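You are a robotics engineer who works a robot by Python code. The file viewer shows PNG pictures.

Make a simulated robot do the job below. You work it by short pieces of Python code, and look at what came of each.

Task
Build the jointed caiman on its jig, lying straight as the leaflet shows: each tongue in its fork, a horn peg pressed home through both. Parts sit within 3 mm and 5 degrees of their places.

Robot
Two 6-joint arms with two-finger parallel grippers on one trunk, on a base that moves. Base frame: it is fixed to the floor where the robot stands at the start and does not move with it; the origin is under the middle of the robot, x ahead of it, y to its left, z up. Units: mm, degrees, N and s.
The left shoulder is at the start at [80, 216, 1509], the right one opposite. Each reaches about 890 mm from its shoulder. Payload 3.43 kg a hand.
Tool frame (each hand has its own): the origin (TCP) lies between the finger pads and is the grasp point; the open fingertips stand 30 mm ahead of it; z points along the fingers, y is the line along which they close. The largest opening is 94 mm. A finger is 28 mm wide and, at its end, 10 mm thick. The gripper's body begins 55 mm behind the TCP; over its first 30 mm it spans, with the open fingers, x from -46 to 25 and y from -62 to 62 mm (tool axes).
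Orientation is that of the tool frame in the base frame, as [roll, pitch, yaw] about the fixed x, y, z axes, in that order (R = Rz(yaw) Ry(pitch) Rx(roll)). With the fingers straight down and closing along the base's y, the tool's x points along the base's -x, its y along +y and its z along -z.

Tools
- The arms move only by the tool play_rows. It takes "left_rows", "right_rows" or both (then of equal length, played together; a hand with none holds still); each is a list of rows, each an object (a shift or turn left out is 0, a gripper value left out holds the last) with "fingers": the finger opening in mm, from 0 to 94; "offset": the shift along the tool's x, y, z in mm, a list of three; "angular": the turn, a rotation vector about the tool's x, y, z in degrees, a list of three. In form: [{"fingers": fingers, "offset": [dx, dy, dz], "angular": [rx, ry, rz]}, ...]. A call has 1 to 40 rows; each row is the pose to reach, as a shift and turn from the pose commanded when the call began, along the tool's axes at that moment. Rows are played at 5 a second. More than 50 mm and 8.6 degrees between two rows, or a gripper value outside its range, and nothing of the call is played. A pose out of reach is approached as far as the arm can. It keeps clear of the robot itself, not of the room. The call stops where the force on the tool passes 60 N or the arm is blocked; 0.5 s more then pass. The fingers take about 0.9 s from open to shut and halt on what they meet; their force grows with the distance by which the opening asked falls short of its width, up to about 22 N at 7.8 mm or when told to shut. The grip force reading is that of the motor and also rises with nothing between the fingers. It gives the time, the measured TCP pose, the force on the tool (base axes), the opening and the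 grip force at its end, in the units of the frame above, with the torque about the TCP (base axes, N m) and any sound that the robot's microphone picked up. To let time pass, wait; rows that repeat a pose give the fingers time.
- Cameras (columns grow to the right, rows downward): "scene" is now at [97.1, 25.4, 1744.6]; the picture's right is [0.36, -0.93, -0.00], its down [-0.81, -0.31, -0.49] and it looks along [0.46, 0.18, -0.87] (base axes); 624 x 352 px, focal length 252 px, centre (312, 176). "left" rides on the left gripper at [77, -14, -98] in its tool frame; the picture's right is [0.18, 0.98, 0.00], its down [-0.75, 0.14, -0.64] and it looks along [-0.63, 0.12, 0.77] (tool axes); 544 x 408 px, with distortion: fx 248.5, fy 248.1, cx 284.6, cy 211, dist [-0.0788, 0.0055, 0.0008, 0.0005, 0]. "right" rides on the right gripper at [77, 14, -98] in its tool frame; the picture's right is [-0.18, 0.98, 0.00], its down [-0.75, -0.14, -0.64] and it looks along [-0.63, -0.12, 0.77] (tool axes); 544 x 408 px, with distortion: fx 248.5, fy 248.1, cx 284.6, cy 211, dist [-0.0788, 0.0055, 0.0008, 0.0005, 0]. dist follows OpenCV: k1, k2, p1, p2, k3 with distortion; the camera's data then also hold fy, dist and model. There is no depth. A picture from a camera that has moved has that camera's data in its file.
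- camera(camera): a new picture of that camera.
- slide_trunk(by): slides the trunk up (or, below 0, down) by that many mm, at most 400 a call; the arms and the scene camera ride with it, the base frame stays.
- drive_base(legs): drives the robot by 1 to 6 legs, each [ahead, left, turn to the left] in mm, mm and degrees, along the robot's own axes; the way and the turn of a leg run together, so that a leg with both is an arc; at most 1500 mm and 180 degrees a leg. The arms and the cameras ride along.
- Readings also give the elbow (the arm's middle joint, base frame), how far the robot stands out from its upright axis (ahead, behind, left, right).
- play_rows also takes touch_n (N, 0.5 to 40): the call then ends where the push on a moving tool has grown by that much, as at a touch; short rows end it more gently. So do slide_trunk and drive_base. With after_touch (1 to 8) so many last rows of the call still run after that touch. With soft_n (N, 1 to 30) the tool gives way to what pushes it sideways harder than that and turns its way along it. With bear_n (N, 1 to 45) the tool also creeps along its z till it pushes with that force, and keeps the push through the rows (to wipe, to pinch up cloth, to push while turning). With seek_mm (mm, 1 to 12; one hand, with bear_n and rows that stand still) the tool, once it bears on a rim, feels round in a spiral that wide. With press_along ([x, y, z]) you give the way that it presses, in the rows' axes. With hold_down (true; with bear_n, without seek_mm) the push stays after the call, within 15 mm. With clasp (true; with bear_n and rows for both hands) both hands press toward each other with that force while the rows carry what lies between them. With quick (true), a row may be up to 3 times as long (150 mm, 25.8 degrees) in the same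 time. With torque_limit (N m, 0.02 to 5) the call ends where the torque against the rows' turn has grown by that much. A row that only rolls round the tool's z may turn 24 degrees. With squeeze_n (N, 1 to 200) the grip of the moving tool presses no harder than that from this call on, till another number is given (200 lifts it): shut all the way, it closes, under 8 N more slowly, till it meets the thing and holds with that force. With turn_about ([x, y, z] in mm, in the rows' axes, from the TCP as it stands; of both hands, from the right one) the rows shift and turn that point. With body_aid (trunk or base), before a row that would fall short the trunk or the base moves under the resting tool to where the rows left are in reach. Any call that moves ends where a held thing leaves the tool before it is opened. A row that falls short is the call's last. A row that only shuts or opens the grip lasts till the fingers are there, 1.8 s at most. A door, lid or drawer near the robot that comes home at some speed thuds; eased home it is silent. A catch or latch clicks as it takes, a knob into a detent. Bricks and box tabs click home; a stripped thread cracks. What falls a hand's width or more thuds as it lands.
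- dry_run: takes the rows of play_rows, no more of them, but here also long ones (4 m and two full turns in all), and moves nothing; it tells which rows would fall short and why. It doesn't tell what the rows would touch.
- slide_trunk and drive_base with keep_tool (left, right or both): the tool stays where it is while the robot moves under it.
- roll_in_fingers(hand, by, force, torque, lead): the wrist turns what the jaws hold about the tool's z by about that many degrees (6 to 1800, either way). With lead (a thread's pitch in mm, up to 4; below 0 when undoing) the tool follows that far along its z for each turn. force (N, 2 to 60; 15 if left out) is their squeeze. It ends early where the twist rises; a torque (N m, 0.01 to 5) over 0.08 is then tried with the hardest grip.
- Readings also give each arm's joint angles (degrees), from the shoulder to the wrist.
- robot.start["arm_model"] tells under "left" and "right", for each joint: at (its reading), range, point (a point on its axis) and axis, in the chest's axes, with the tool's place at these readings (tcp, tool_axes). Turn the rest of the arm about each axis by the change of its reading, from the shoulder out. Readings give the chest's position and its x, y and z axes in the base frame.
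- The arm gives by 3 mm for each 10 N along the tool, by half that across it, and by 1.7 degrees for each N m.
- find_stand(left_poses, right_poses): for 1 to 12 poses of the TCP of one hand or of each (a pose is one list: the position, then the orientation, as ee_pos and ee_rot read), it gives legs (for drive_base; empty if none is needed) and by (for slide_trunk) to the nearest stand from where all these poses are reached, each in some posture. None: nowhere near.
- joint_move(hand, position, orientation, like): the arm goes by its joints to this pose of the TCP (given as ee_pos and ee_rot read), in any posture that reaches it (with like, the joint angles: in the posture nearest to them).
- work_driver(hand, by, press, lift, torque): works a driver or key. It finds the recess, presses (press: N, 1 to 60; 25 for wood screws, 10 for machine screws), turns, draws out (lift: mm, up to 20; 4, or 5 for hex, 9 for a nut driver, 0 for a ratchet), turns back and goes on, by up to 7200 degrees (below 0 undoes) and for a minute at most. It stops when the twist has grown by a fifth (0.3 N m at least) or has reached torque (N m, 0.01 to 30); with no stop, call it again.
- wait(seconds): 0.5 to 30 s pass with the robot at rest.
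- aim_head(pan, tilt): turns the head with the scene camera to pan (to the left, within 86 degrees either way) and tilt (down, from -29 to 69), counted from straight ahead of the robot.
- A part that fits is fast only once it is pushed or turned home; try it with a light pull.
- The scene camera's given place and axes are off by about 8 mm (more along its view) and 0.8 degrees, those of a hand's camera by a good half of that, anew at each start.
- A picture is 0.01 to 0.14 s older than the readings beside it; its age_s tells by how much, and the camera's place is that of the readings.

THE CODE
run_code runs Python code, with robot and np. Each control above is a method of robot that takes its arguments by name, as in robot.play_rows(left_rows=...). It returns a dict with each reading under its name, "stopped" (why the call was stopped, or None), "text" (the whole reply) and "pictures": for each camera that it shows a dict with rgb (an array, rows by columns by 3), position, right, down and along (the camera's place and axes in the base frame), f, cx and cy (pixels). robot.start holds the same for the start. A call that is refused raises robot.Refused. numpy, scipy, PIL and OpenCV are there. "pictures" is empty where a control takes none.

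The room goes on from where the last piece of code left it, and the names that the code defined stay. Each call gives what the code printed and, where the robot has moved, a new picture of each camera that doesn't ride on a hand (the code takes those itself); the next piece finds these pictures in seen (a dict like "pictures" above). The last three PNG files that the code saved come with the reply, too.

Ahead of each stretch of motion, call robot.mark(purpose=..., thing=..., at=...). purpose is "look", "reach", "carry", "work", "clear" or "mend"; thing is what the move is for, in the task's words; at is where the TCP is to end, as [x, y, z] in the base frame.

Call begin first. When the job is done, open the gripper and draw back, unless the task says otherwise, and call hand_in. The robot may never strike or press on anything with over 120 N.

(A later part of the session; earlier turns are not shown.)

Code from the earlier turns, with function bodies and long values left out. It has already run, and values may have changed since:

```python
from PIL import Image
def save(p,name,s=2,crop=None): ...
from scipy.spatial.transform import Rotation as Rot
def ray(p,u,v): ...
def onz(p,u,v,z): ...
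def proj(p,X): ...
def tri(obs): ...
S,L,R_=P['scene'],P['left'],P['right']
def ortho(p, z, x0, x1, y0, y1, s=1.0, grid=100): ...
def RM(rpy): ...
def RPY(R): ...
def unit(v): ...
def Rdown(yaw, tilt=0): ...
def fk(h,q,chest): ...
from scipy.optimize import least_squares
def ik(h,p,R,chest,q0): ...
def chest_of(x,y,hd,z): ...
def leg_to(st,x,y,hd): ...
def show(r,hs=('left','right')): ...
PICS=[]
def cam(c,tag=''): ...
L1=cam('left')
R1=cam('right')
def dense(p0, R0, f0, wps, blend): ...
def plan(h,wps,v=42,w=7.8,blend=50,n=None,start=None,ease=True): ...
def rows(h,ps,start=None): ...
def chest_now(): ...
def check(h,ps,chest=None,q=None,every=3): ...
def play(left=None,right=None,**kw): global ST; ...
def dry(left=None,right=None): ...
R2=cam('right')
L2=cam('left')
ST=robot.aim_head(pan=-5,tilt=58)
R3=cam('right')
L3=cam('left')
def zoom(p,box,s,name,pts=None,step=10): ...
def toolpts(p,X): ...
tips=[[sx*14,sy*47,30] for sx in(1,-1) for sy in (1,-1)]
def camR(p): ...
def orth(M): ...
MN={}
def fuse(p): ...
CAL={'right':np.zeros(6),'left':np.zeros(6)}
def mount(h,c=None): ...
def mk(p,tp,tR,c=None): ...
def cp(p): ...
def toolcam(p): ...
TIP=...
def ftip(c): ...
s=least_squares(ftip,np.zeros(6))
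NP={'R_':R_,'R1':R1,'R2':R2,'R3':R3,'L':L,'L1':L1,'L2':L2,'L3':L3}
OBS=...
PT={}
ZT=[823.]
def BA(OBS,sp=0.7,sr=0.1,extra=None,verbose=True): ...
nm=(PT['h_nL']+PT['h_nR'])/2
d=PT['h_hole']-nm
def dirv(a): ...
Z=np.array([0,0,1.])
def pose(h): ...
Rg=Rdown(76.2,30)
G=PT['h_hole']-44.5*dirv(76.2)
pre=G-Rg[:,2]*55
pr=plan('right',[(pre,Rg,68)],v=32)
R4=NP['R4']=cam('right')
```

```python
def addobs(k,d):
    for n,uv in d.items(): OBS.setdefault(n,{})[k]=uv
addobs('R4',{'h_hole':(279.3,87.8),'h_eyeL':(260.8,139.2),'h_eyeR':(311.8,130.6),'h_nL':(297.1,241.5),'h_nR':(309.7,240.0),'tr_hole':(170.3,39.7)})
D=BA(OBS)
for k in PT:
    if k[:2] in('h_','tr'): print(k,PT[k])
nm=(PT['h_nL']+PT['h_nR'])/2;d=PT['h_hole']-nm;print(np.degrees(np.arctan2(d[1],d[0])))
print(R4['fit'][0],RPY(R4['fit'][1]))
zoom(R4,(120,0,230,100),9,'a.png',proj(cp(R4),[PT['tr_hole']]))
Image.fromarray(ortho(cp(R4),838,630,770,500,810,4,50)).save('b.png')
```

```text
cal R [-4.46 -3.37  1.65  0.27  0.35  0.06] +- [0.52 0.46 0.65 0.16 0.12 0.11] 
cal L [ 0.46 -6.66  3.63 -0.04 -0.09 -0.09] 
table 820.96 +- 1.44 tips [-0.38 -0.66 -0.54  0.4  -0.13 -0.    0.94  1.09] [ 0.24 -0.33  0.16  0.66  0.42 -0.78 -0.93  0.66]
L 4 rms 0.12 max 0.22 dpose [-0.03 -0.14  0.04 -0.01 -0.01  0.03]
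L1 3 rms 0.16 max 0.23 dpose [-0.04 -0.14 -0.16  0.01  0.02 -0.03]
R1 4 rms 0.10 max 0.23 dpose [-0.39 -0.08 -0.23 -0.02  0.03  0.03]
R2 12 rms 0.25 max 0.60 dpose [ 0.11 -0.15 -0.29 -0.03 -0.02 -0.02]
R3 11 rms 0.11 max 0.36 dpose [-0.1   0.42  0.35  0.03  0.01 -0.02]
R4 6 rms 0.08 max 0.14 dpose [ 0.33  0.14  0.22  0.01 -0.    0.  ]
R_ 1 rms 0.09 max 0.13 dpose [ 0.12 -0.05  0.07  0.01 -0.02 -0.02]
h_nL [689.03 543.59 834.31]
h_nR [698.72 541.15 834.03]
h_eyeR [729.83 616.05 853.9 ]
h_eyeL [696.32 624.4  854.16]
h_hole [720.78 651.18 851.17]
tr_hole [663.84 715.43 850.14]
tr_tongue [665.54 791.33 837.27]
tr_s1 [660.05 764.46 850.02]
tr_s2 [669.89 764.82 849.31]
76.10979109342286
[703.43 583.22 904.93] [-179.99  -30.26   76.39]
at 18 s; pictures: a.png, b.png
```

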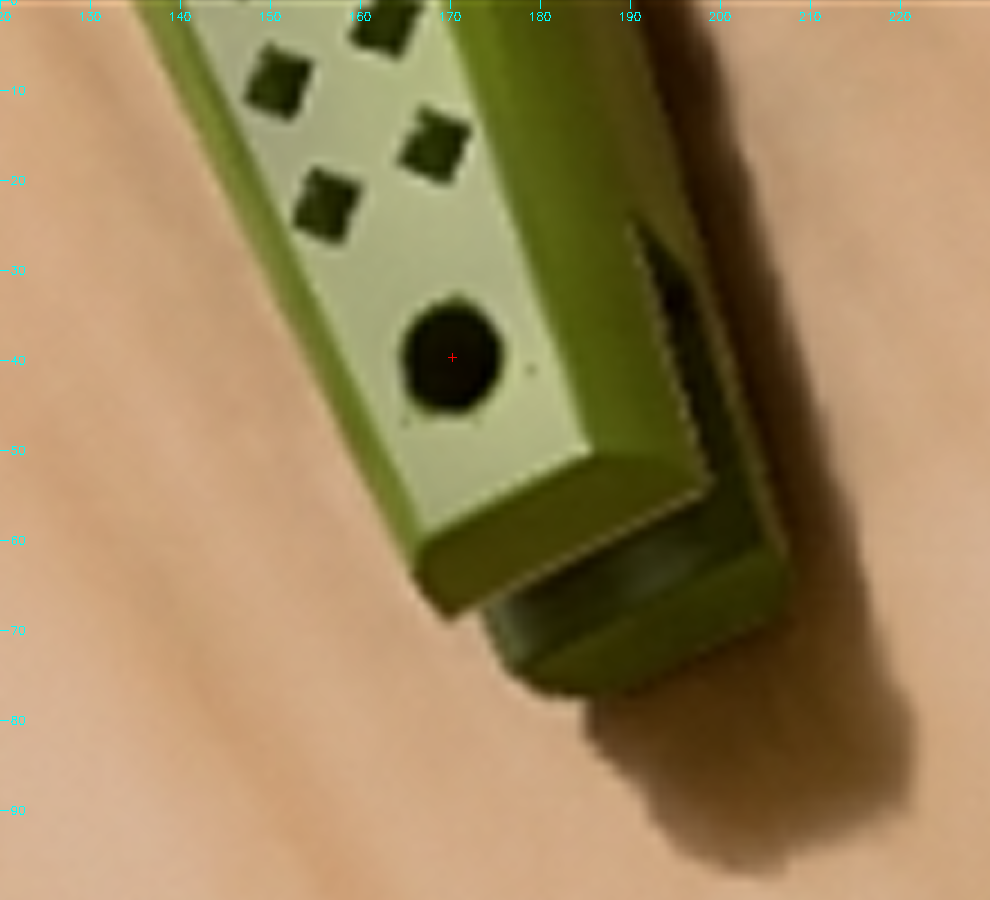

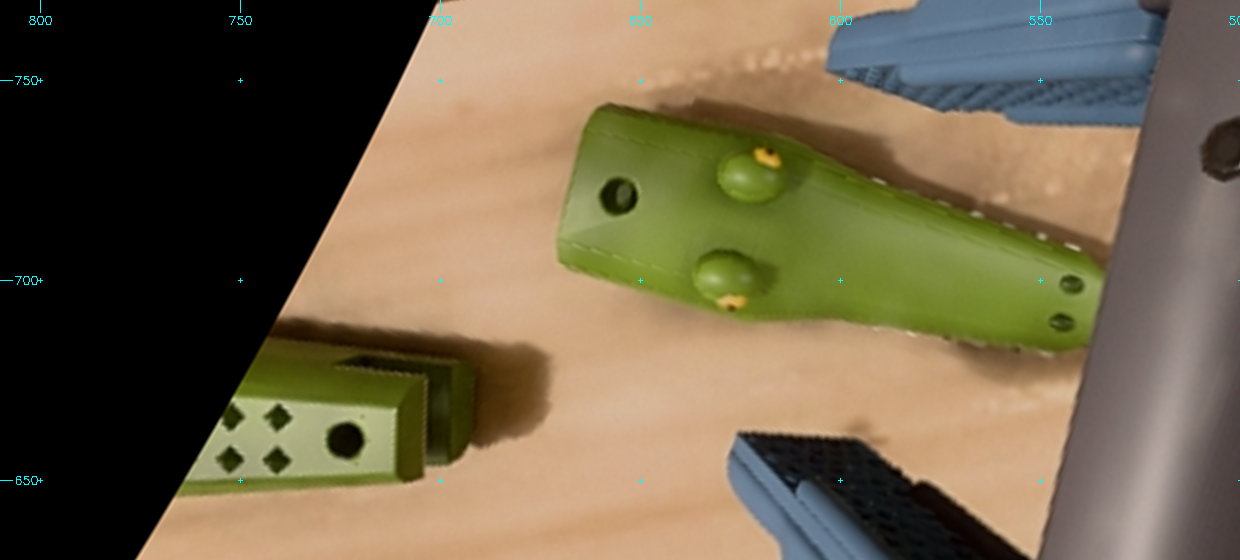

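```python
CUR={}
def pose(h):
    c=CUR.get(h)
    if c is not None and c[0]==ST['time_s']:
        p=c[1];return p.get('fit') or fuse(p)
    return np.array(ST[h+'_ee_pos'],float),RM(ST[h+'_ee_rot'])
def cam(c,name=None):
    r=robot.camera(camera=c);p=dict(r['pictures'][c]);p['cam']=c
    if c!='scene':
        p['tp']=np.array(ST[c+'_ee_pos'],float);p['tR']=RM(ST[c+'_ee_rot']);CUR[c]=(ST['time_s'],p)
    PICS.append(p)
    if name: NP[name]=p
    return p
CUR['right']=(ST['time_s'],R4)
Rg=Rdown(76.1,30);G=PT['h_hole']-43*dirv(76.1);G[2]=858
pr=plan('right',[(G,Rg,62)],v=20)
robot.mark(purpose="reach",thing="caiman's head",at=list(G))
play(right=pr+[(G,Rg,0)])
R5=cam('right','R5');save(R5,'a.png',2.5);print(fuse(R5)[0],G)
```

```text
t 20.8 stopped: None base [84.7, 241.2, 35.6] chest z 1337.6
right [709.5, 608.7, 860.4] [180.0, -29.8, 76.1] F [0.3, -0.5, -1.0] T [0.05, 0.0, 0.0] open 47.2 grip 21.7 q [-8.3, 39.3, 0.0, 49.5, 17.2, -64.0, 143.4] elbow [455.7, 289.7, 1079.5]
>> right joints allow a turn about the tool's z of: [20.0, -310.0]
[710.14 608.92 860.78] [710.45 609.44 858.  ]
at 21 s; pictures: scene, a.png
```

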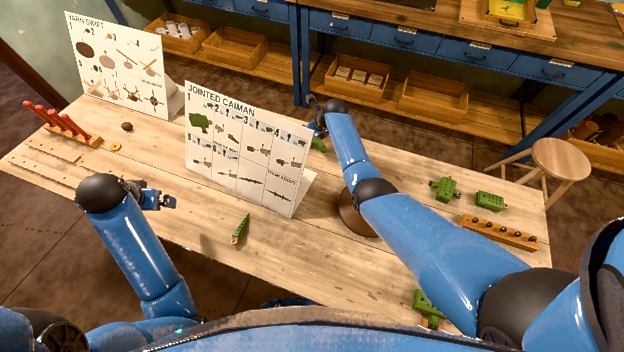

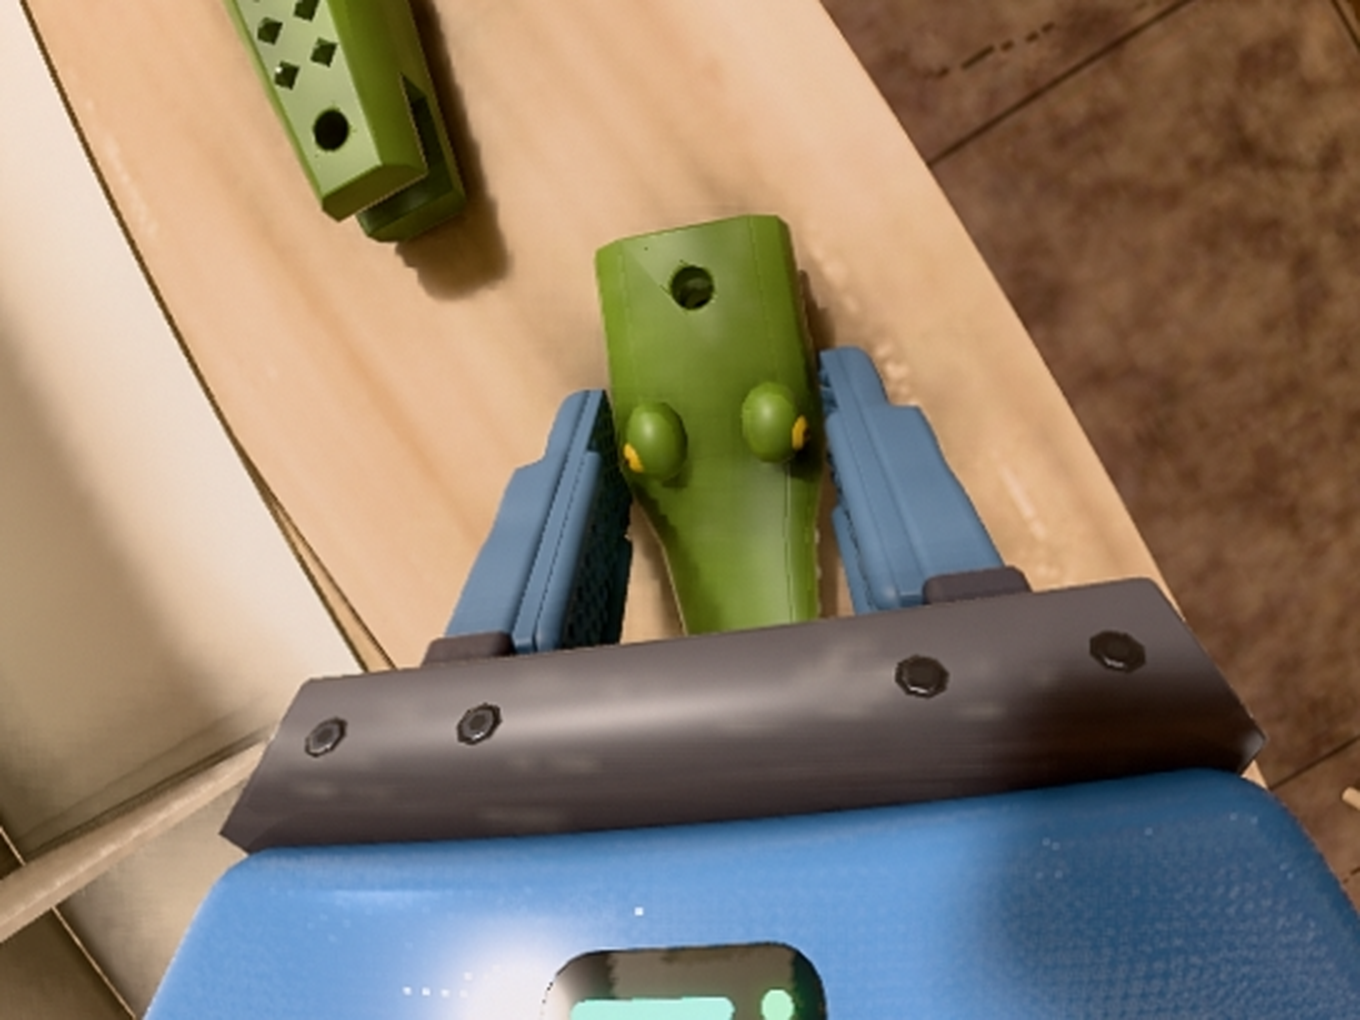

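```python
def equiv(p,R,stand):
    x,y,hd,cz=stand;x0,y0,h0=ST['robot x, y, heading'];Rr=RM([0,0,h0-hd])
    return Rr@(np.array(p,float)-[x,y,cz])+[x0,y0,ST['chest position'][2]],Rr@R
def trystand(h,stand,poses,q0=None):
    ch=chest_of(*stand)
    for n,p,R in poses:
        q,e=ik(h,np.array(p,float),R,ch,q0 or [0,20,0,90,0,-100,0]);pts=fk(h,q,ch)[2]
        pe,Re=equiv(p,R,stand)
        a={h+'_poses':[[float(v) for v in np.r_[pe,RPY(Re)]]]}
        t=robot.find_stand(**a)
        print(n,'q',q.round(),'err %.1f'%e,'elbow',pts[3].round(),'|',t['text'][:110].replace('\n',' '))
st2=(76,126,20,1390)
trystand('right',st2,[('head',(407,-43,860),Rdown(100,30)),('headpre',(415,-90,900),Rdown(100,30)),('J1',(400,0,930),Rdown(190)),('J1l',(400,0,880),Rdown(190)),('J2',(385,82,930),Rdown(190)),('J3',(372,160,930),Rdown(190)),
 ('belly',(792,-30,857),Rdown(-80)),('bellyP',(378,125,857),Rdown(-80)),('hips',(757,103,857),Rdown(0)),('hipsP',(362,215,857),Rdown(-80)),('peg5',(706,-150,880),Rdown(190)),('peg5h',(706,-150,950),Rdown(190))])
zoom(R5,(220,70,345,260),7,'a.png',proj(cp(R5),[PT[k] for k in('h_hole','h_eyeL','h_eyeR')]))
zoom(R5,(80,0,200,110),8,'b.png',proj(cp(R5),[PT['tr_hole']]))
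```

```text
head q [  45.  -21.    0.  118.   26. -112.   61.] err 0.0 elbow [ 136.   -7. 1039.] | legs: [[-75.0, 0.0, 0.0]] by: 0.0
headpre q [  53.  -20.    0.  123.   25. -115.   56.] err 27.4 elbow [ 148.    1. 1038.] | legs: [[-75.0, -75.0, 0.0]] by: 0.0
J1 q [   4.  -26.    0.  138.    0. -112.    6.] err 0.0 elbow [ 104.  -83. 1048.] | legs: [] by: 0.0
J1l q [   4.  -28.    0.  130.    0. -103.    6.] err 0.0 elbow [  94.  -86. 1052.] | legs: [] by: 0.0
J2 q [ -19.  -21.    0.  135.    0. -114.   29.] err 0.0 elbow [ 149. -111. 1039.] | legs: [] by: 0.0
J3 q [ -35.  -14.    0.  129.    0. -115.   45.] err 2.8 elbow [ 197.  -89. 1029.] | legs: [] by: 100.0
belly q [ 18.  39.   0.  46.   0. -84. -98.] err 0.0 elbow [ 480.  -41. 1130.] | legs: [[0.0, 0.0, 30.0]] by: -100.0
bellyP q [ -29.  -20.    0.  121.    0. -101.  -51.] err 0.0 elbow [ 168. -114. 1036.] | legs: [] by: 0.0
hips q [   4.   35.    0.   52.    0.  -87. -164.] err 0.0 elbow [ 454.   16. 1115.] | legs: [[0.0, 0.0, 15.0]] by: -100.0
hipsP q [ -43.   -9.    0.  112.    0. -103.  -37.] err 0.0 elbow [ 216.  -67. 1026.] | legs: [] by: 0.0
peg5 q [ 32.  22.   0.  77.  -0. -99. -22.] err 0.0 elbow [ 393.  -85. 1069.] | legs: [] by: -100.0
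peg5h q [  32.   24.    0.   87.   -0. -111.  -22.] err 0.0 elbow [ 403.  -87. 1075.] | legs: [] by: 0.0
at 21 s; pictures: scene, a.png, b.png
```

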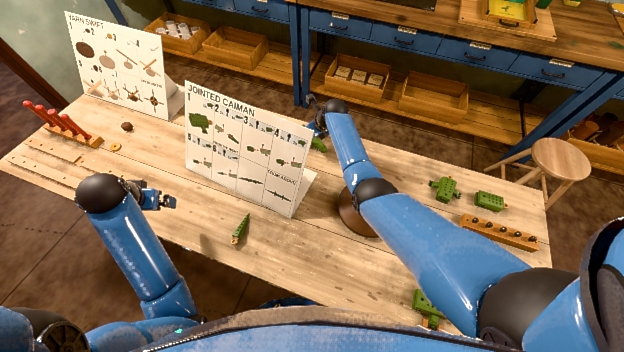

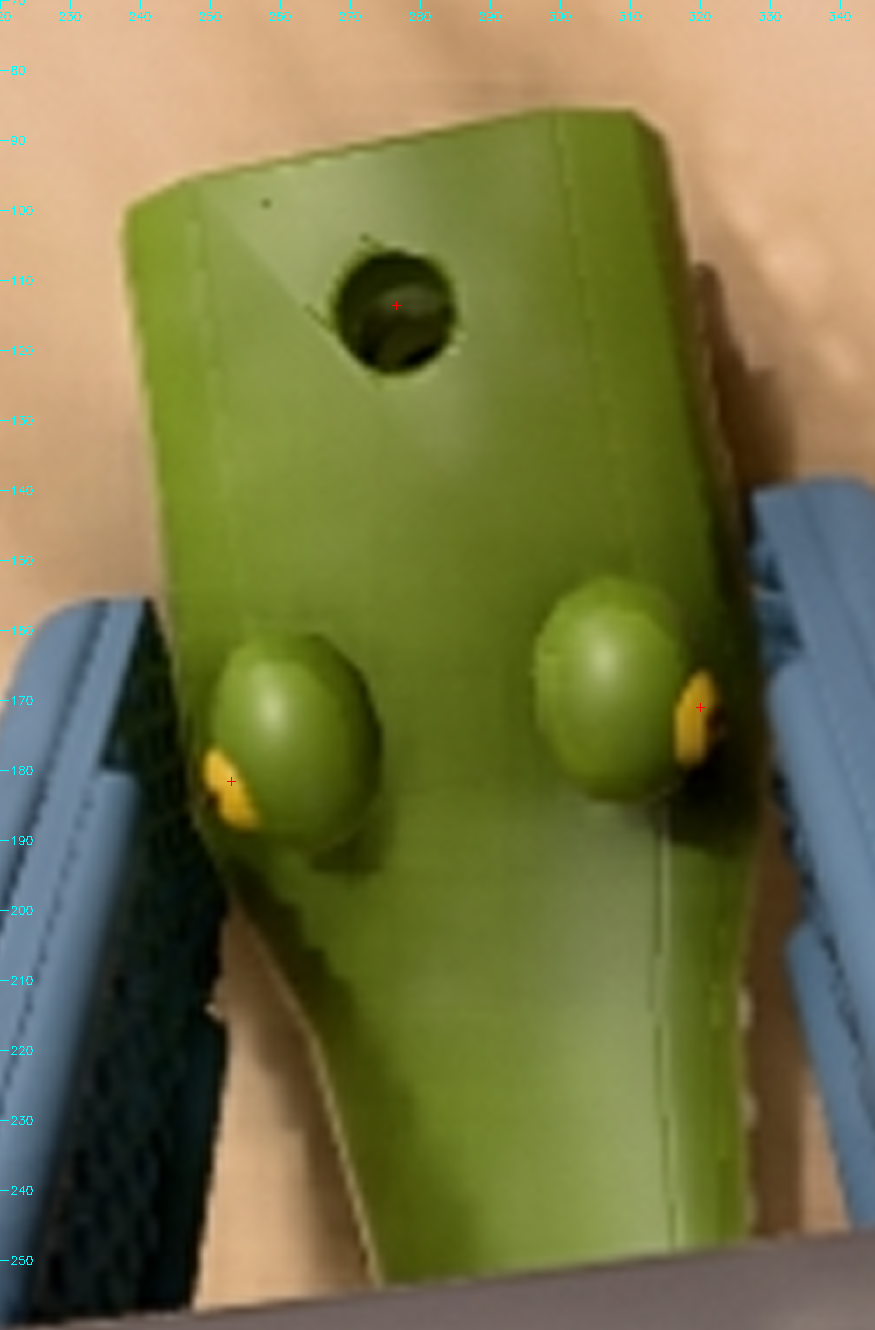

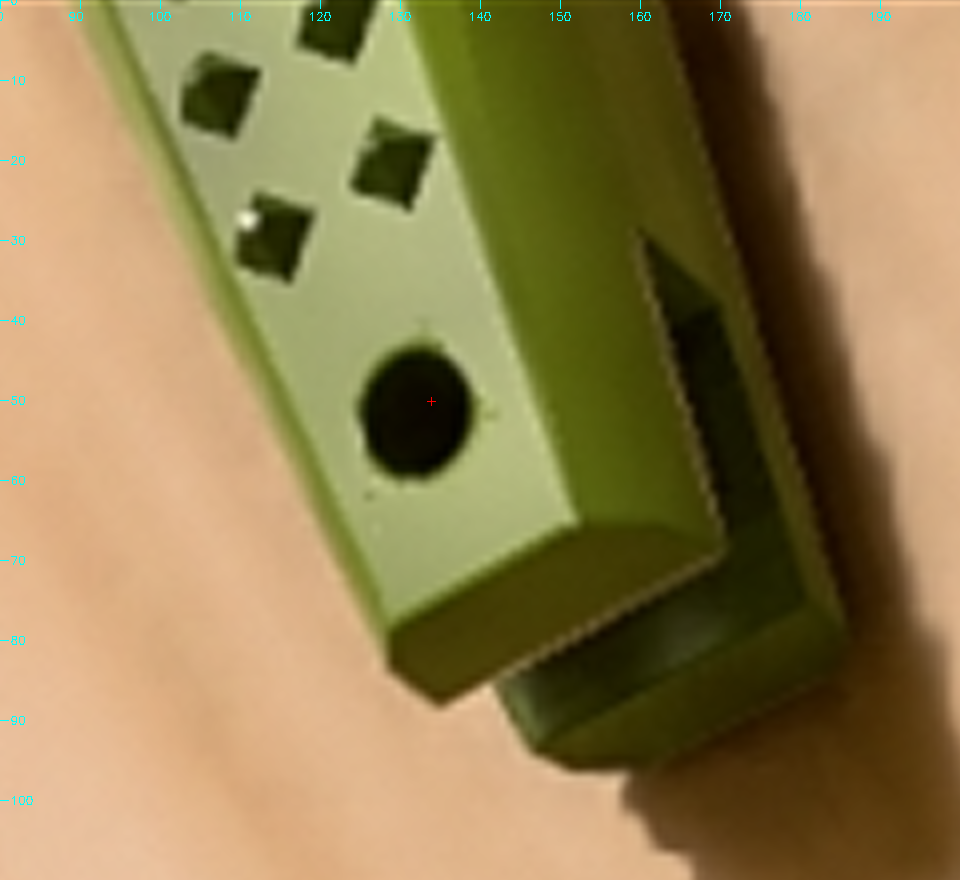

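```python
print(ST['stands out'])
S5=cam('scene');save(S5,'a.png',5,(180,230,460,352))
PL=[('head',(407,-43,860),Rdown(100,30)),('headpre',(415,-90,890),Rdown(100,30)),('J1',(400,0,930),Rdown(190)),('J3',(372,160,925),Rdown(190)),
 ('belly',(792,-30,857),Rdown(-80)),('hips',(757,103,857),Rdown(0)),('hipsP',(362,215,857),Rdown(-80))]
def trydry(h,stand,poses,q0=None):
    ch=chest_of(*stand)
    for n,p,R in poses:
        q,e=ik(h,np.array(p,float),R,ch,q0 or [0,20,0,90,0,-100,0]);pts=fk(h,q,ch)[2]
        pe,Re=equiv(p,R,stand)
        p0,R0=pose(h);Rm=Rot.from_matrix(R0.T@Re).as_rotvec()
        mid=[]
        if np.linalg.norm(Rm)>1.5:
            mid=[(equiv((560,0,900),np.eye(3),stand)[0],equiv((0,0,0),Rdown(170),stand)[1],0)]
        t=robot.dry_run(**{h+'_rows':rows(h,mid+[(pe,Re,0)])})
        print(n,'q',q.round(),'err %.1f'%e,'elbow',pts[3].round(),'|',t['text'][:230].replace('\n',' '))
trydry('right',(95,95,10,1400),PL)
```

```text
[769.0, 345.0, 440.0, 346.0]
head q [  21.  -22.    0.  116.   29. -104.   74.] err 0.0 elbow [ 111.  -85. 1050.] | every row is in reach
headpre q [  32.  -19.    0.  119.   28. -115.   67.] err 0.0 elbow [ 136.  -74. 1045.] | right hand would fall short: row 1 (row 1: the arm would meet the robot's body; short by 3.0 mm and 0.0 degrees; the last pose is in reach with the trunk moved by 100.0 mm; with body_aid the robot looks for a place from which the 
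J1 q [ -19.  -20.    0.  133.    0. -112.   19.] err 0.0 elbow [ 130. -148. 1048.] | every row is in reach
J3 q [ -49.   -5.    0.  119.    0. -114.   49.] err 0.0 elbow [ 213. -101. 1036.] | every row is in reach
belly q [  3.  46.   0.  30.   0. -76. -93.] err 0.0 elbow [ 496.  -68. 1176.] | right hand would fall short: row 2 (row 2: joint 6 at its end (1 is at the shoulder); short by 89.0 mm and 95.0 degrees; another posture of the arm reaches the last pose; with body_aid the robot looks for a place from which the ro
hips q [ -11.   45.    0.   31.    0.  -77. -159.] err 0.0 elbow [ 476.   -3. 1171.] | right hand would fall short: row 1 (row 1: joint 6 at its end (1 is at the shoulder); short by 55.0 mm and 31.0 degrees; another posture of the arm reaches the last pose; with body_aid the robot looks for a place from which the ro
hipsP q [ -55.   -1.    0.  102.    0. -101.  -35.] err 0.0 elbow [ 225.  -73. 1037.] | right hand would fall short: row 2 (row 2: joint 6 at its end (1 is at the shoulder); short by 150.0 mm and 126.0 degrees; another posture of the arm reaches the last pose; with body_aid the robot looks for a place from which the
at 21 s; pictures: scene, a.png
```

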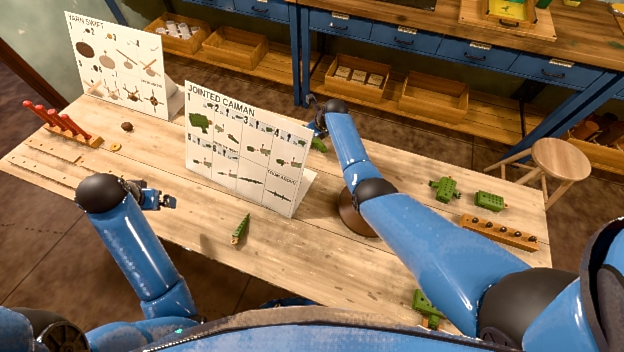

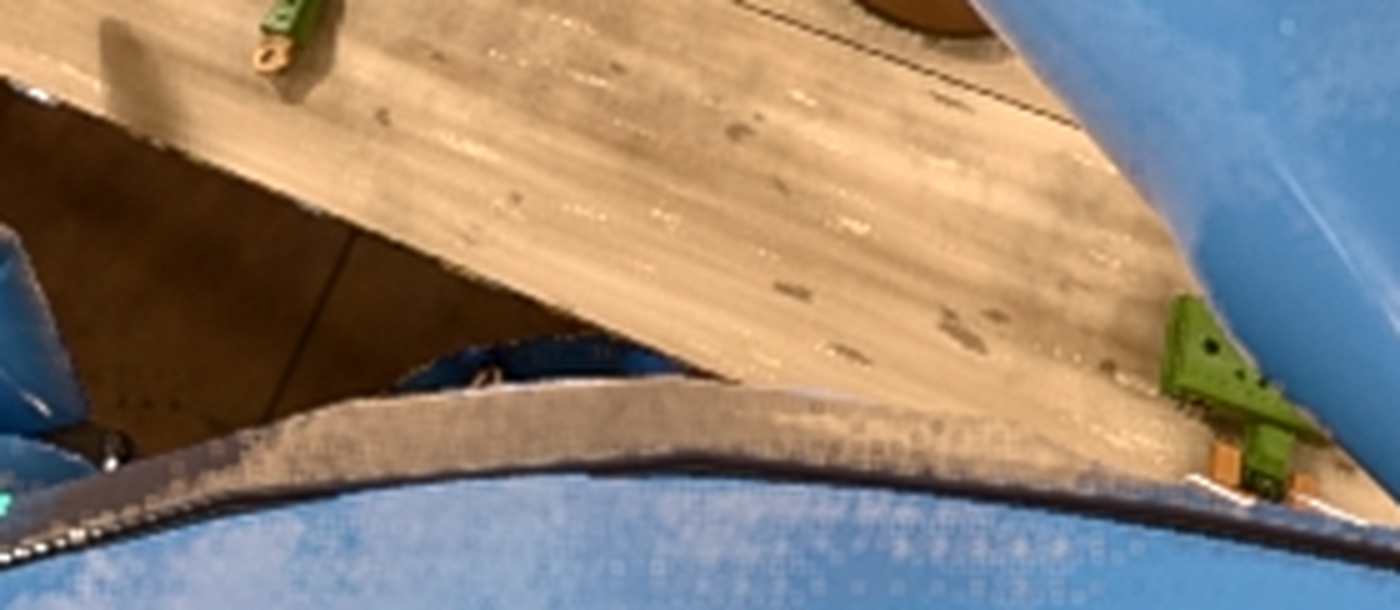

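```python
addobs('R5',{'h_hole':(276.3,114.6),'h_eyeL':(252.7,182.7),'h_eyeR':(319.5,172.6),'tr_hole':(132.0,51.4)})
addobs('R5',{'tr_s3':(114.2,29.7),'tr_s4':(129.0,20.4)});addobs('R4',{'tr_s3':(156.4,22.8),'tr_s4':(168.3,16.2)});addobs('R3',{'tr_s3':(214.1,46.4),'tr_s4':(221.3,43.7)})
D=BA(OBS)
tp,tR=R5['fit'];print(tp,RPY(tR))
HEADT={k:tR.T@(PT[k]-tp) for k in PT if k.startswith('h_')};HEADUP=tR.T@Z;HEADZ=tp[2];print(HEADT,PT['h_hole'])
print('base front',onz(S5,300,297,250),onz(S5,260,307,250))
robot.mark(purpose="carry",thing="caiman's head",at=[672,420,1010])
ST=robot.slide_trunk(by=47);show(ST)
p0,R0=pose('right')
pr=plan('right',[((692,535,950),None,None),((672,420,1010),Rdown(90,30),None)],v=35)
q=list(ST['left_joint angles']);ch=chest_now();wl=[]
for a in (40,56,72):
    q[0]=a;pl,Rl,_=fk('left',q,ch);wl.append((pl,Rl,None))
pL=plan('left',wl,blend=100);pr=plan('right',[((692,535,950),None,None),((672,420,1010),Rdown(90,30),None)],n=len(pL))
check('right',pr);print(pL[-1][0],len(pL));dry(pL,pr)
```

```text
cal R [-4.41 -3.41  1.68  0.25  0.37  0.06] +- [0.49 0.44 0.65 0.15 0.12 0.1 ] 
cal L [ 0.48 -6.63  3.63 -0.04 -0.1  -0.09] 
table 821.04 +- 1.44 tips [-0.39 -0.66 -0.56  0.39 -0.16 -0.02  0.91  1.08] [ 0.24 -0.33  0.17  0.65  0.42 -0.78 -0.93  0.66]
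L 4 rms 0.13 max 0.23 dpose [-0.03 -0.13  0.05 -0.01 -0.01  0.04]
L1 3 rms 0.16 max 0.23 dpose [-0.04 -0.16 -0.16  0.01  0.02 -0.03]
R1 4 rms 0.10 max 0.20 dpose [-0.4  -0.03 -0.16 -0.01  0.03  0.03]
R2 12 rms 0.25 max 0.57 dpose [ 0.05 -0.12 -0.33 -0.03 -0.01 -0.03]
R3 13 rms 0.10 max 0.35 dpose [-0.16  0.42  0.47  0.04  0.02 -0.03]
R4 8 rms 0.12 max 0.26 dpose [ 0.19 -0.12  0.37  0.02  0.    0.03]
R5 6 rms 0.07 max 0.12 dpose [ 0.28  0.18 -0.29 -0.02 -0.01 -0.02]
R_ 1 rms 0.08 max 0.11 dpose [ 0.1  -0.04  0.07  0.01 -0.01 -0.02]
[710.42 609.1  860.49] [179.96 -29.8   76.07]
{'h_nL': array([-72.52,  -4.97, -12.03]), 'h_nR': array([-72.7 ,   4.99, -11.79]), 'h_eyeR': array([ 6.64, 17.05, 10.54]), 'h_eyeL': array([  6.74, -17.33,  10.67]), 'h_hole': array([32.92, -0.06, 28.76])} [720.7  650.71 851.89]
base front [265.03 420.68 250.  ] [133.81 560.08 250.  ]
t 22.0 stopped: None base [84.7, 241.2, 35.6] chest z 1382.6
left [201.1, 794.0, 1014.6] [169.4, 20.7, -146.5] F [-0.9, -0.1, -0.3] T [0.01, -0.03, -0.02] open 94.2 grip 0.0 q [25.7, -0.8, 0.0, 132.6, -0.1, -108.5, -25.7] elbow [34.6, 490.9, 1019.2]
right [711.1, 609.7, 907.1] [180.0, -29.7, 76.1] F [0.1, -0.2, -1.2] T [-0.03, 0.01, -0.04] open 47.2 grip 22.7 q [-8.3, 39.3, 0.0, 50.0, 17.1, -64.6, 143.6] elbow [457.6, 290.1, 1126.3]
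0 p [710. 604. 911.] q [ -8.  38.   0.  53.  17. -66. 144.] err 0.0 elbow [ 454.  287. 1121.] wrist [ 685.  505. 1089.]
3 p [694. 539. 947.] q [ -4.  28.   0.  77.  18. -81. 144.] err 0.0 elbow [ 425.  241. 1079.] wrist [ 669.  441. 1125.]
6 p [680. 468. 985.] q [  3.  22.   0.  93.  23. -95. 134.] err 0.0 elbow [ 414.  205. 1061.] wrist [ 670.  366. 1163.]
9 p [ 672.  420. 1010.] q [   9.   20.    0.  101.   27. -105.  128.] err 0.0 elbow [ 412.  186. 1056.] wrist [ 672.  318. 1188.]
[ -92.89  822.18 1015.53] 10
DRY: every row is in reach
at 22 s; pictures: scene
```

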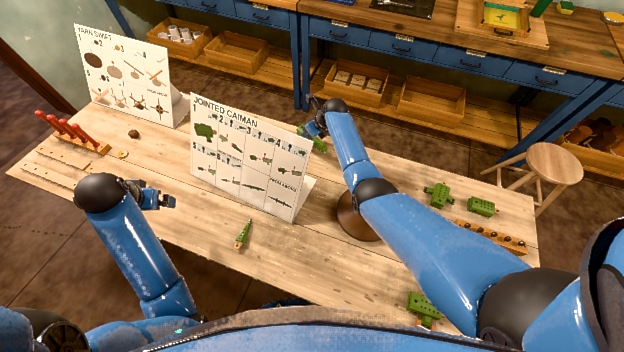

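```python
play(pL,pr)
R6=cam('right','R6');L4=cam('left','L4');save(R6,'a.png',2);save(L4,'b.png',2)
lg=leg_to(ST,108,95,5);print(lg)
```

```text
t 24.5 stopped: None base [84.7, 241.2, 35.6] chest z 1382.7
left [-92.5, 822.0, 1014.6] [169.9, 21.0, -100.1] F [-1.3, -0.8, -0.5] T [-0.03, 0.01, 0.0] open 94.2 grip 0.0 q [72.3, -0.7, 0.0, 132.3, 0.4, -108.4, -25.8] elbow [10.8, 494.8, 1020.6]
right [672.2, 419.2, 1010.2] [179.7, -30.2, 89.9] F [-0.1, -0.3, 0.0] T [-0.03, 0.02, -0.01] open 47.2 grip 21.9 q [8.5, 19.9, 0.0, 101.2, 27.4, -104.5, 127.9] elbow [411.5, 186.2, 1056.4]
>> left joints allow a turn about the tool's z of: [140.0, -190.0]
>> right joints allow a turn about the tool's z of: [40.0, -300.0]
[-29.21515610098079, -146.94311427658147, -30.6]
at 24 s; pictures: scene, a.png, b.png
```

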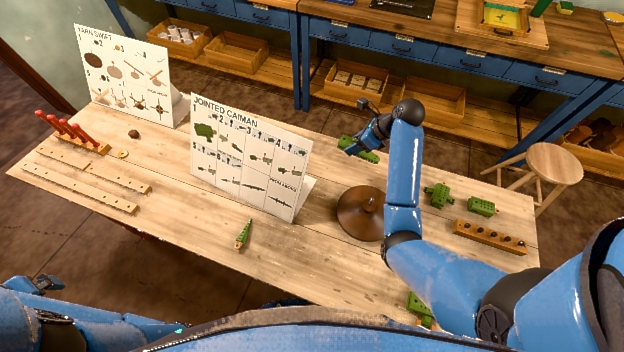

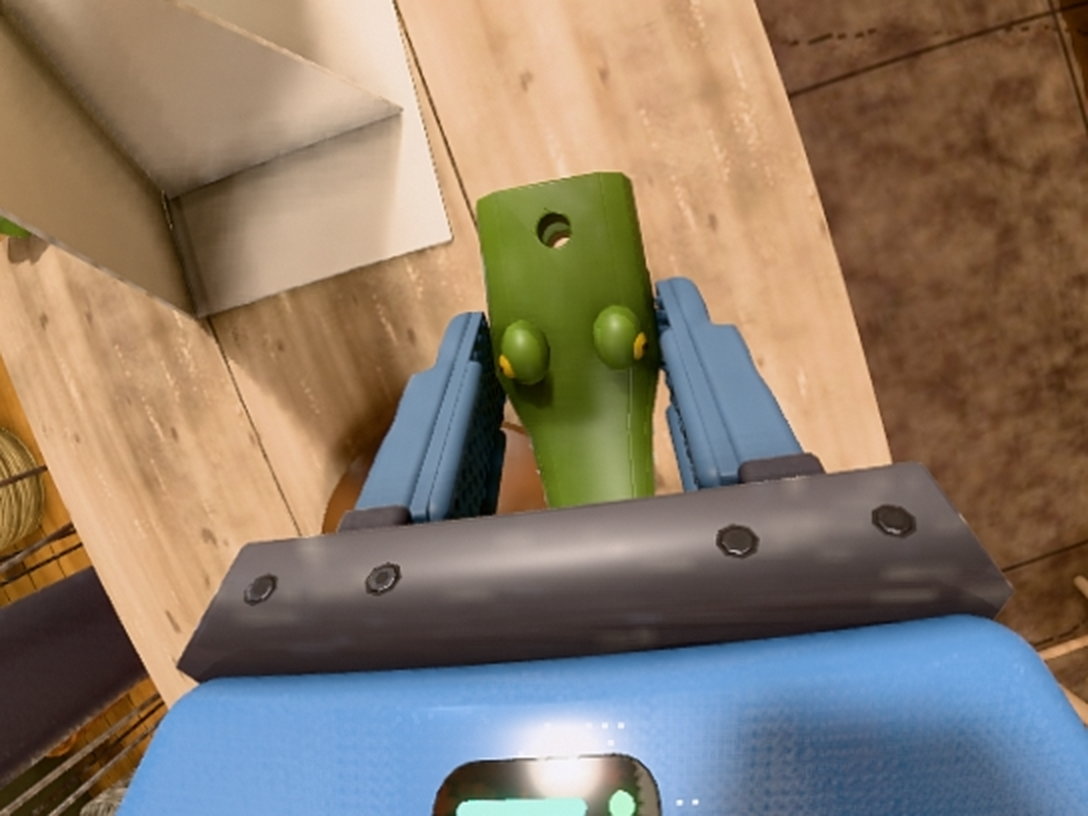

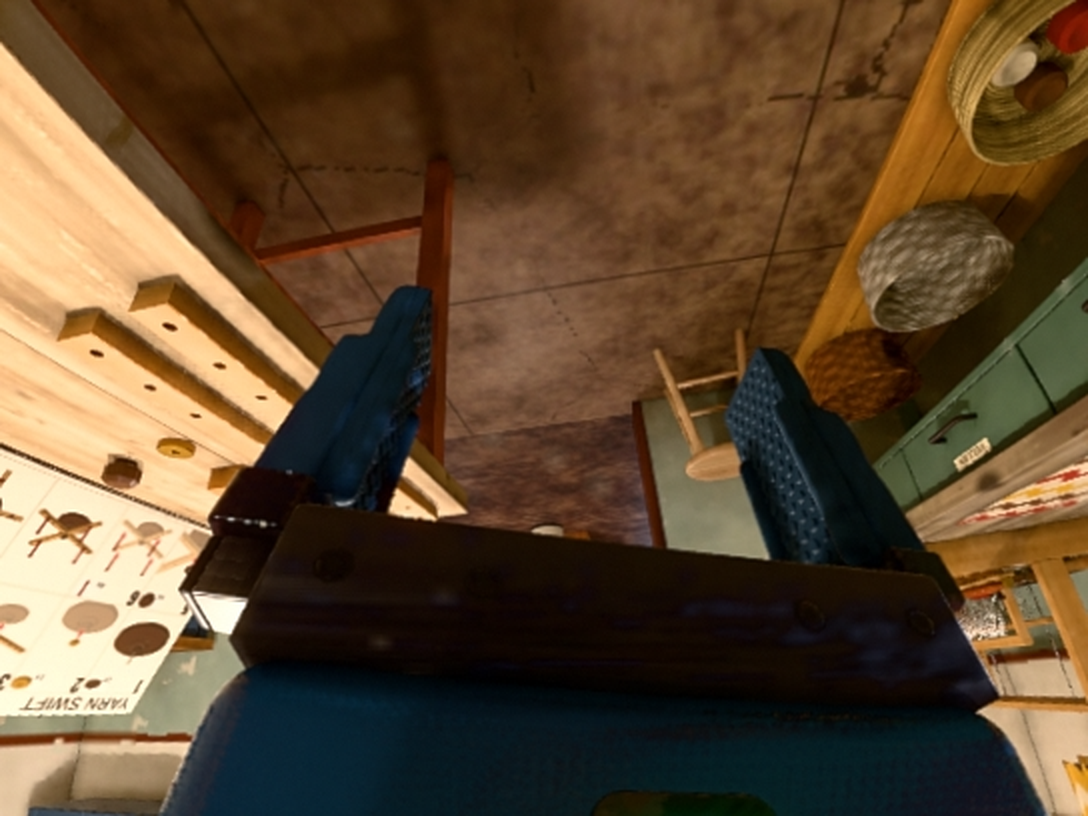

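```python
robot.mark(purpose="carry",thing="caiman's head",at=[705,-50,1010])
ST=robot.drive_base(legs=[lg]);show(ST)
R7=cam('right','R7');L5=cam('left','L5');S6=cam('scene');save(R7,'a.png',2.5);save(L5,'b.png',2);save(S6,'c.png',2.5)
```

```text
t 26.5 stopped: None base [102.0, 102.2, 4.4] chest z 1384.1
left [253.8, 684.3, 1013.0] [169.8, 20.8, -131.3] F [-0.5, 0.4, -1.6] T [0.0, -0.01, 0.0] open 94.2 grip 0.0 q [72.3, -0.7, 0.0, 132.3, 0.4, -108.4, -25.9] elbow [171.5, 350.2, 1019.2]
right [699.1, -53.6, 1009.4] [179.7, -29.9, 58.9] F [-0.5, 0.5, -1.3] T [0.0, 0.0, 0.01] open 47.2 grip 21.8 q [8.5, 19.9, 0.0, 101.2, 27.4, -104.4, 127.9] elbow [353.0, -121.5, 1055.1]
at 27 s; pictures: scene, a.png, b.png, c.png
```

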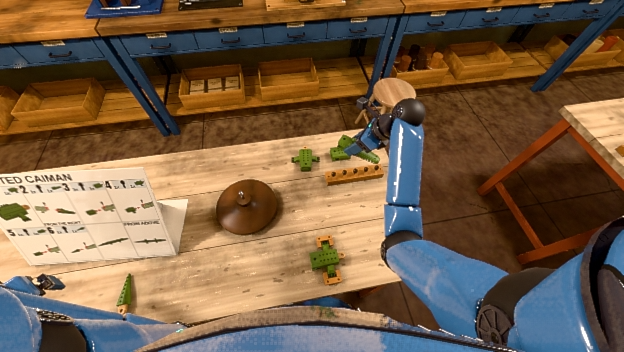

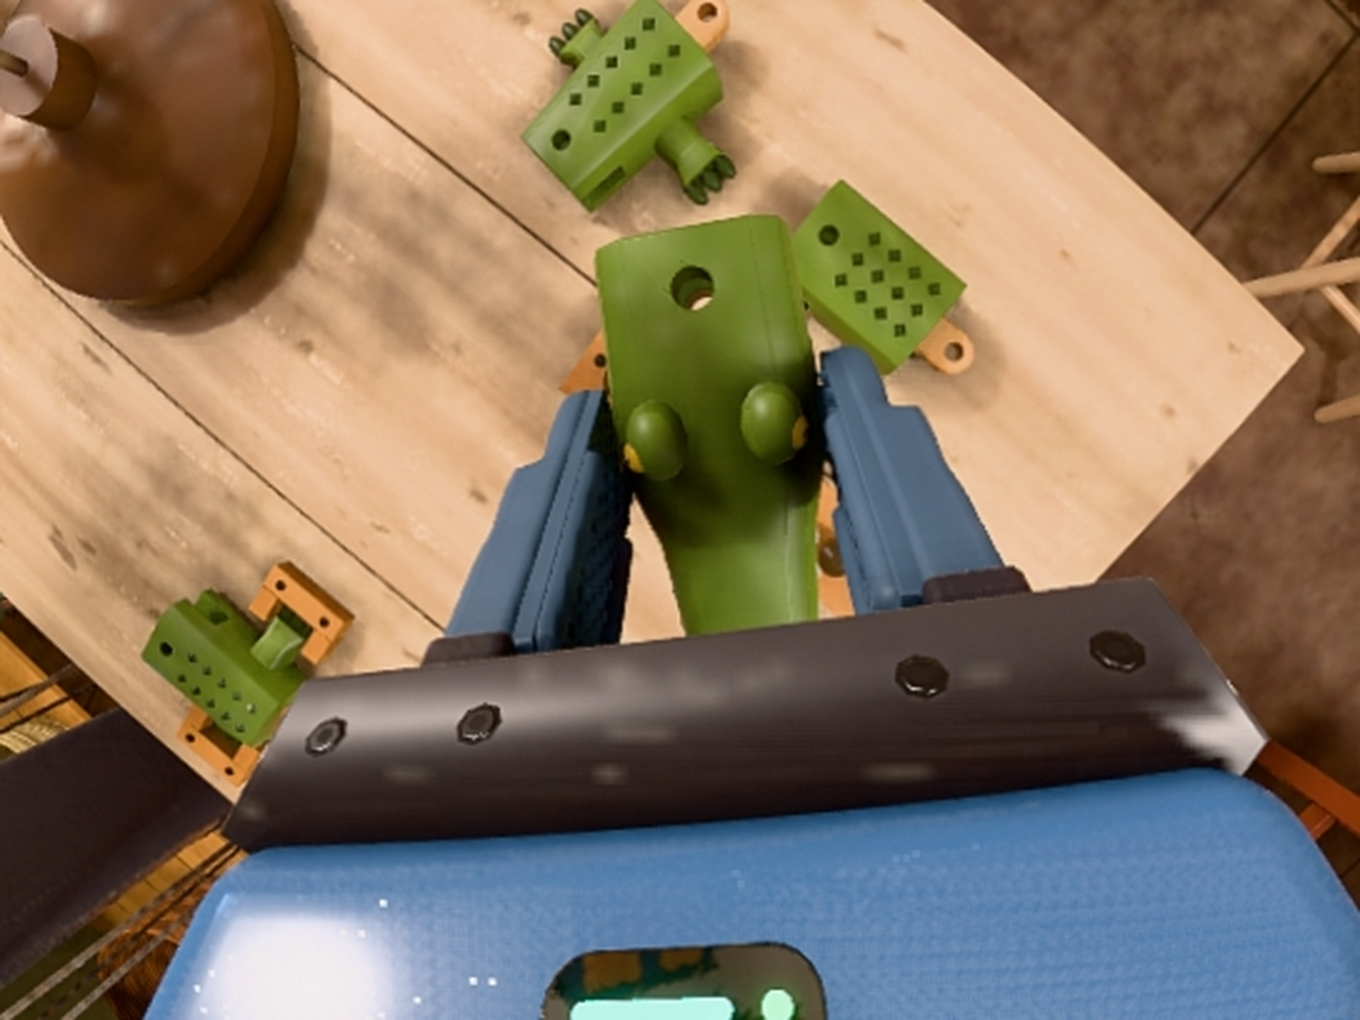

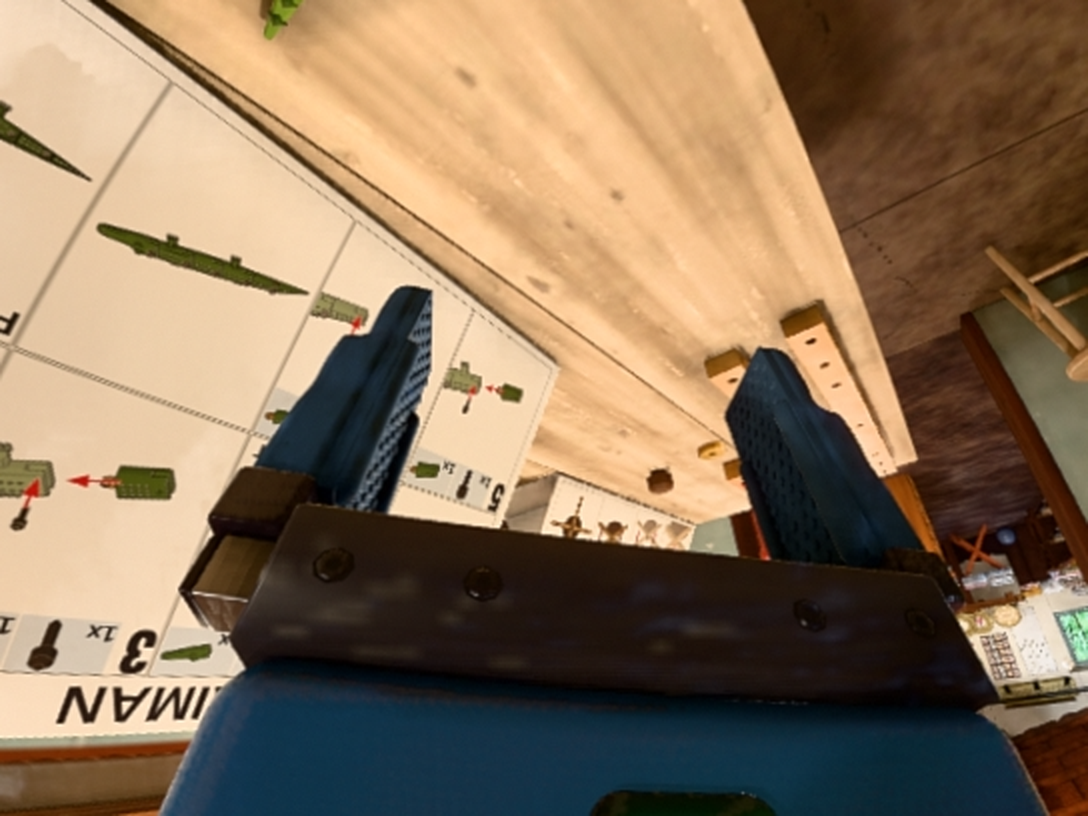

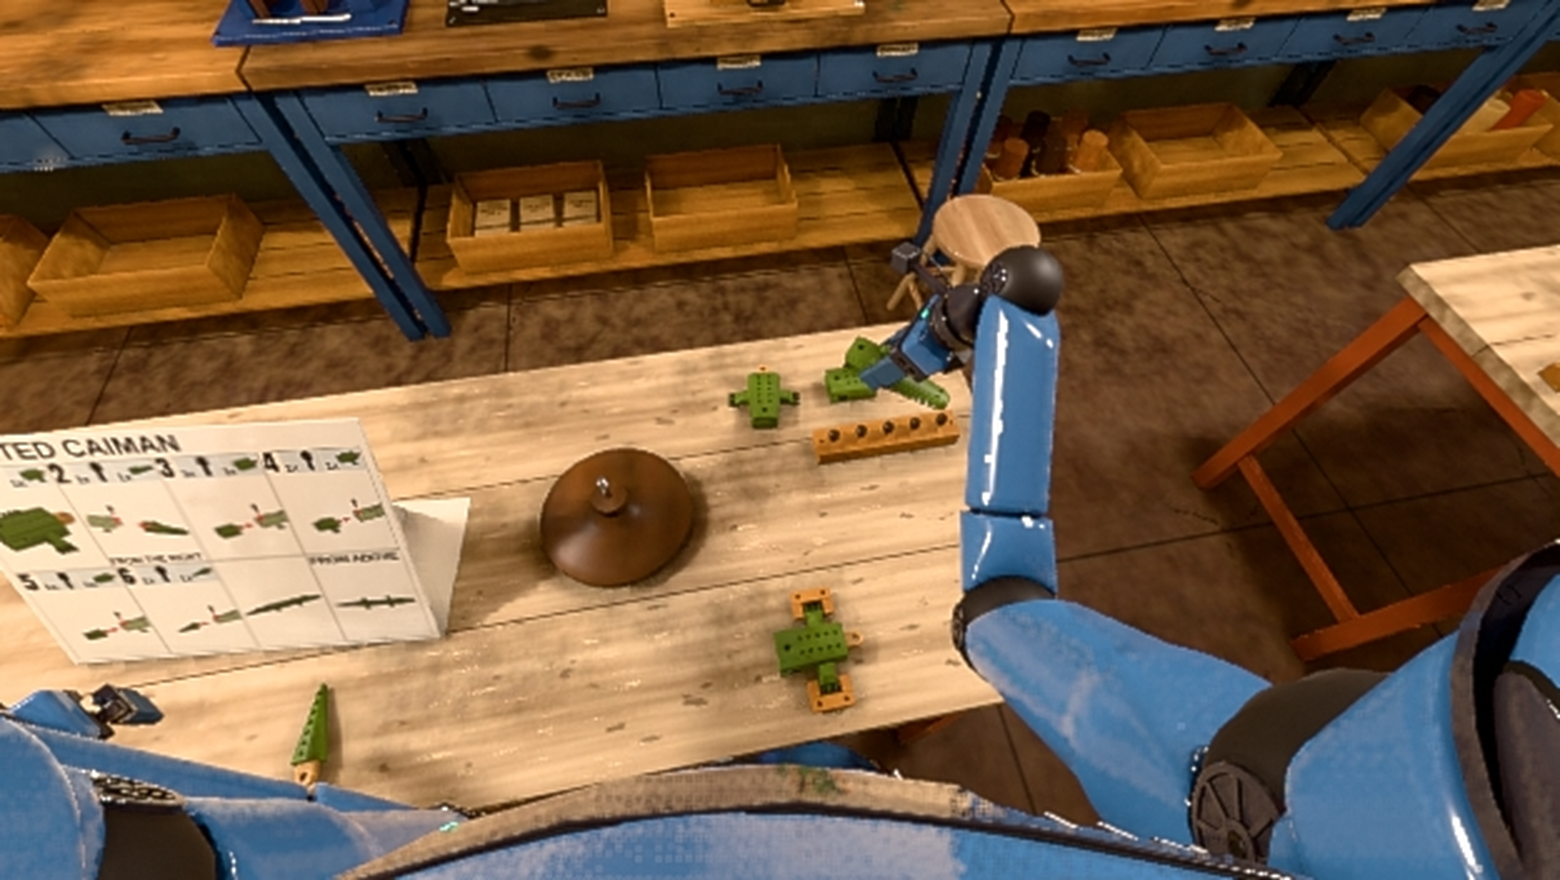

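```python
zoom(R7,(200,0,400,160),7,'a.png')
zoom(R7,(45,215,155,330),10,'b.png')
a=zoom(R1,(0,0,260,100),5,None);b=zoom(L,(0,0,90,130),7,None)
im=np.zeros((a.shape[0]+b.shape[0],a.shape[1],3),np.uint8);im[:a.shape[0]]=a;im[a.shape[0]:,:b.shape[1]]=b;Image.fromarray(im).save('c.png')
```

```text
at 27 s; pictures: a.png, b.png, c.png
```

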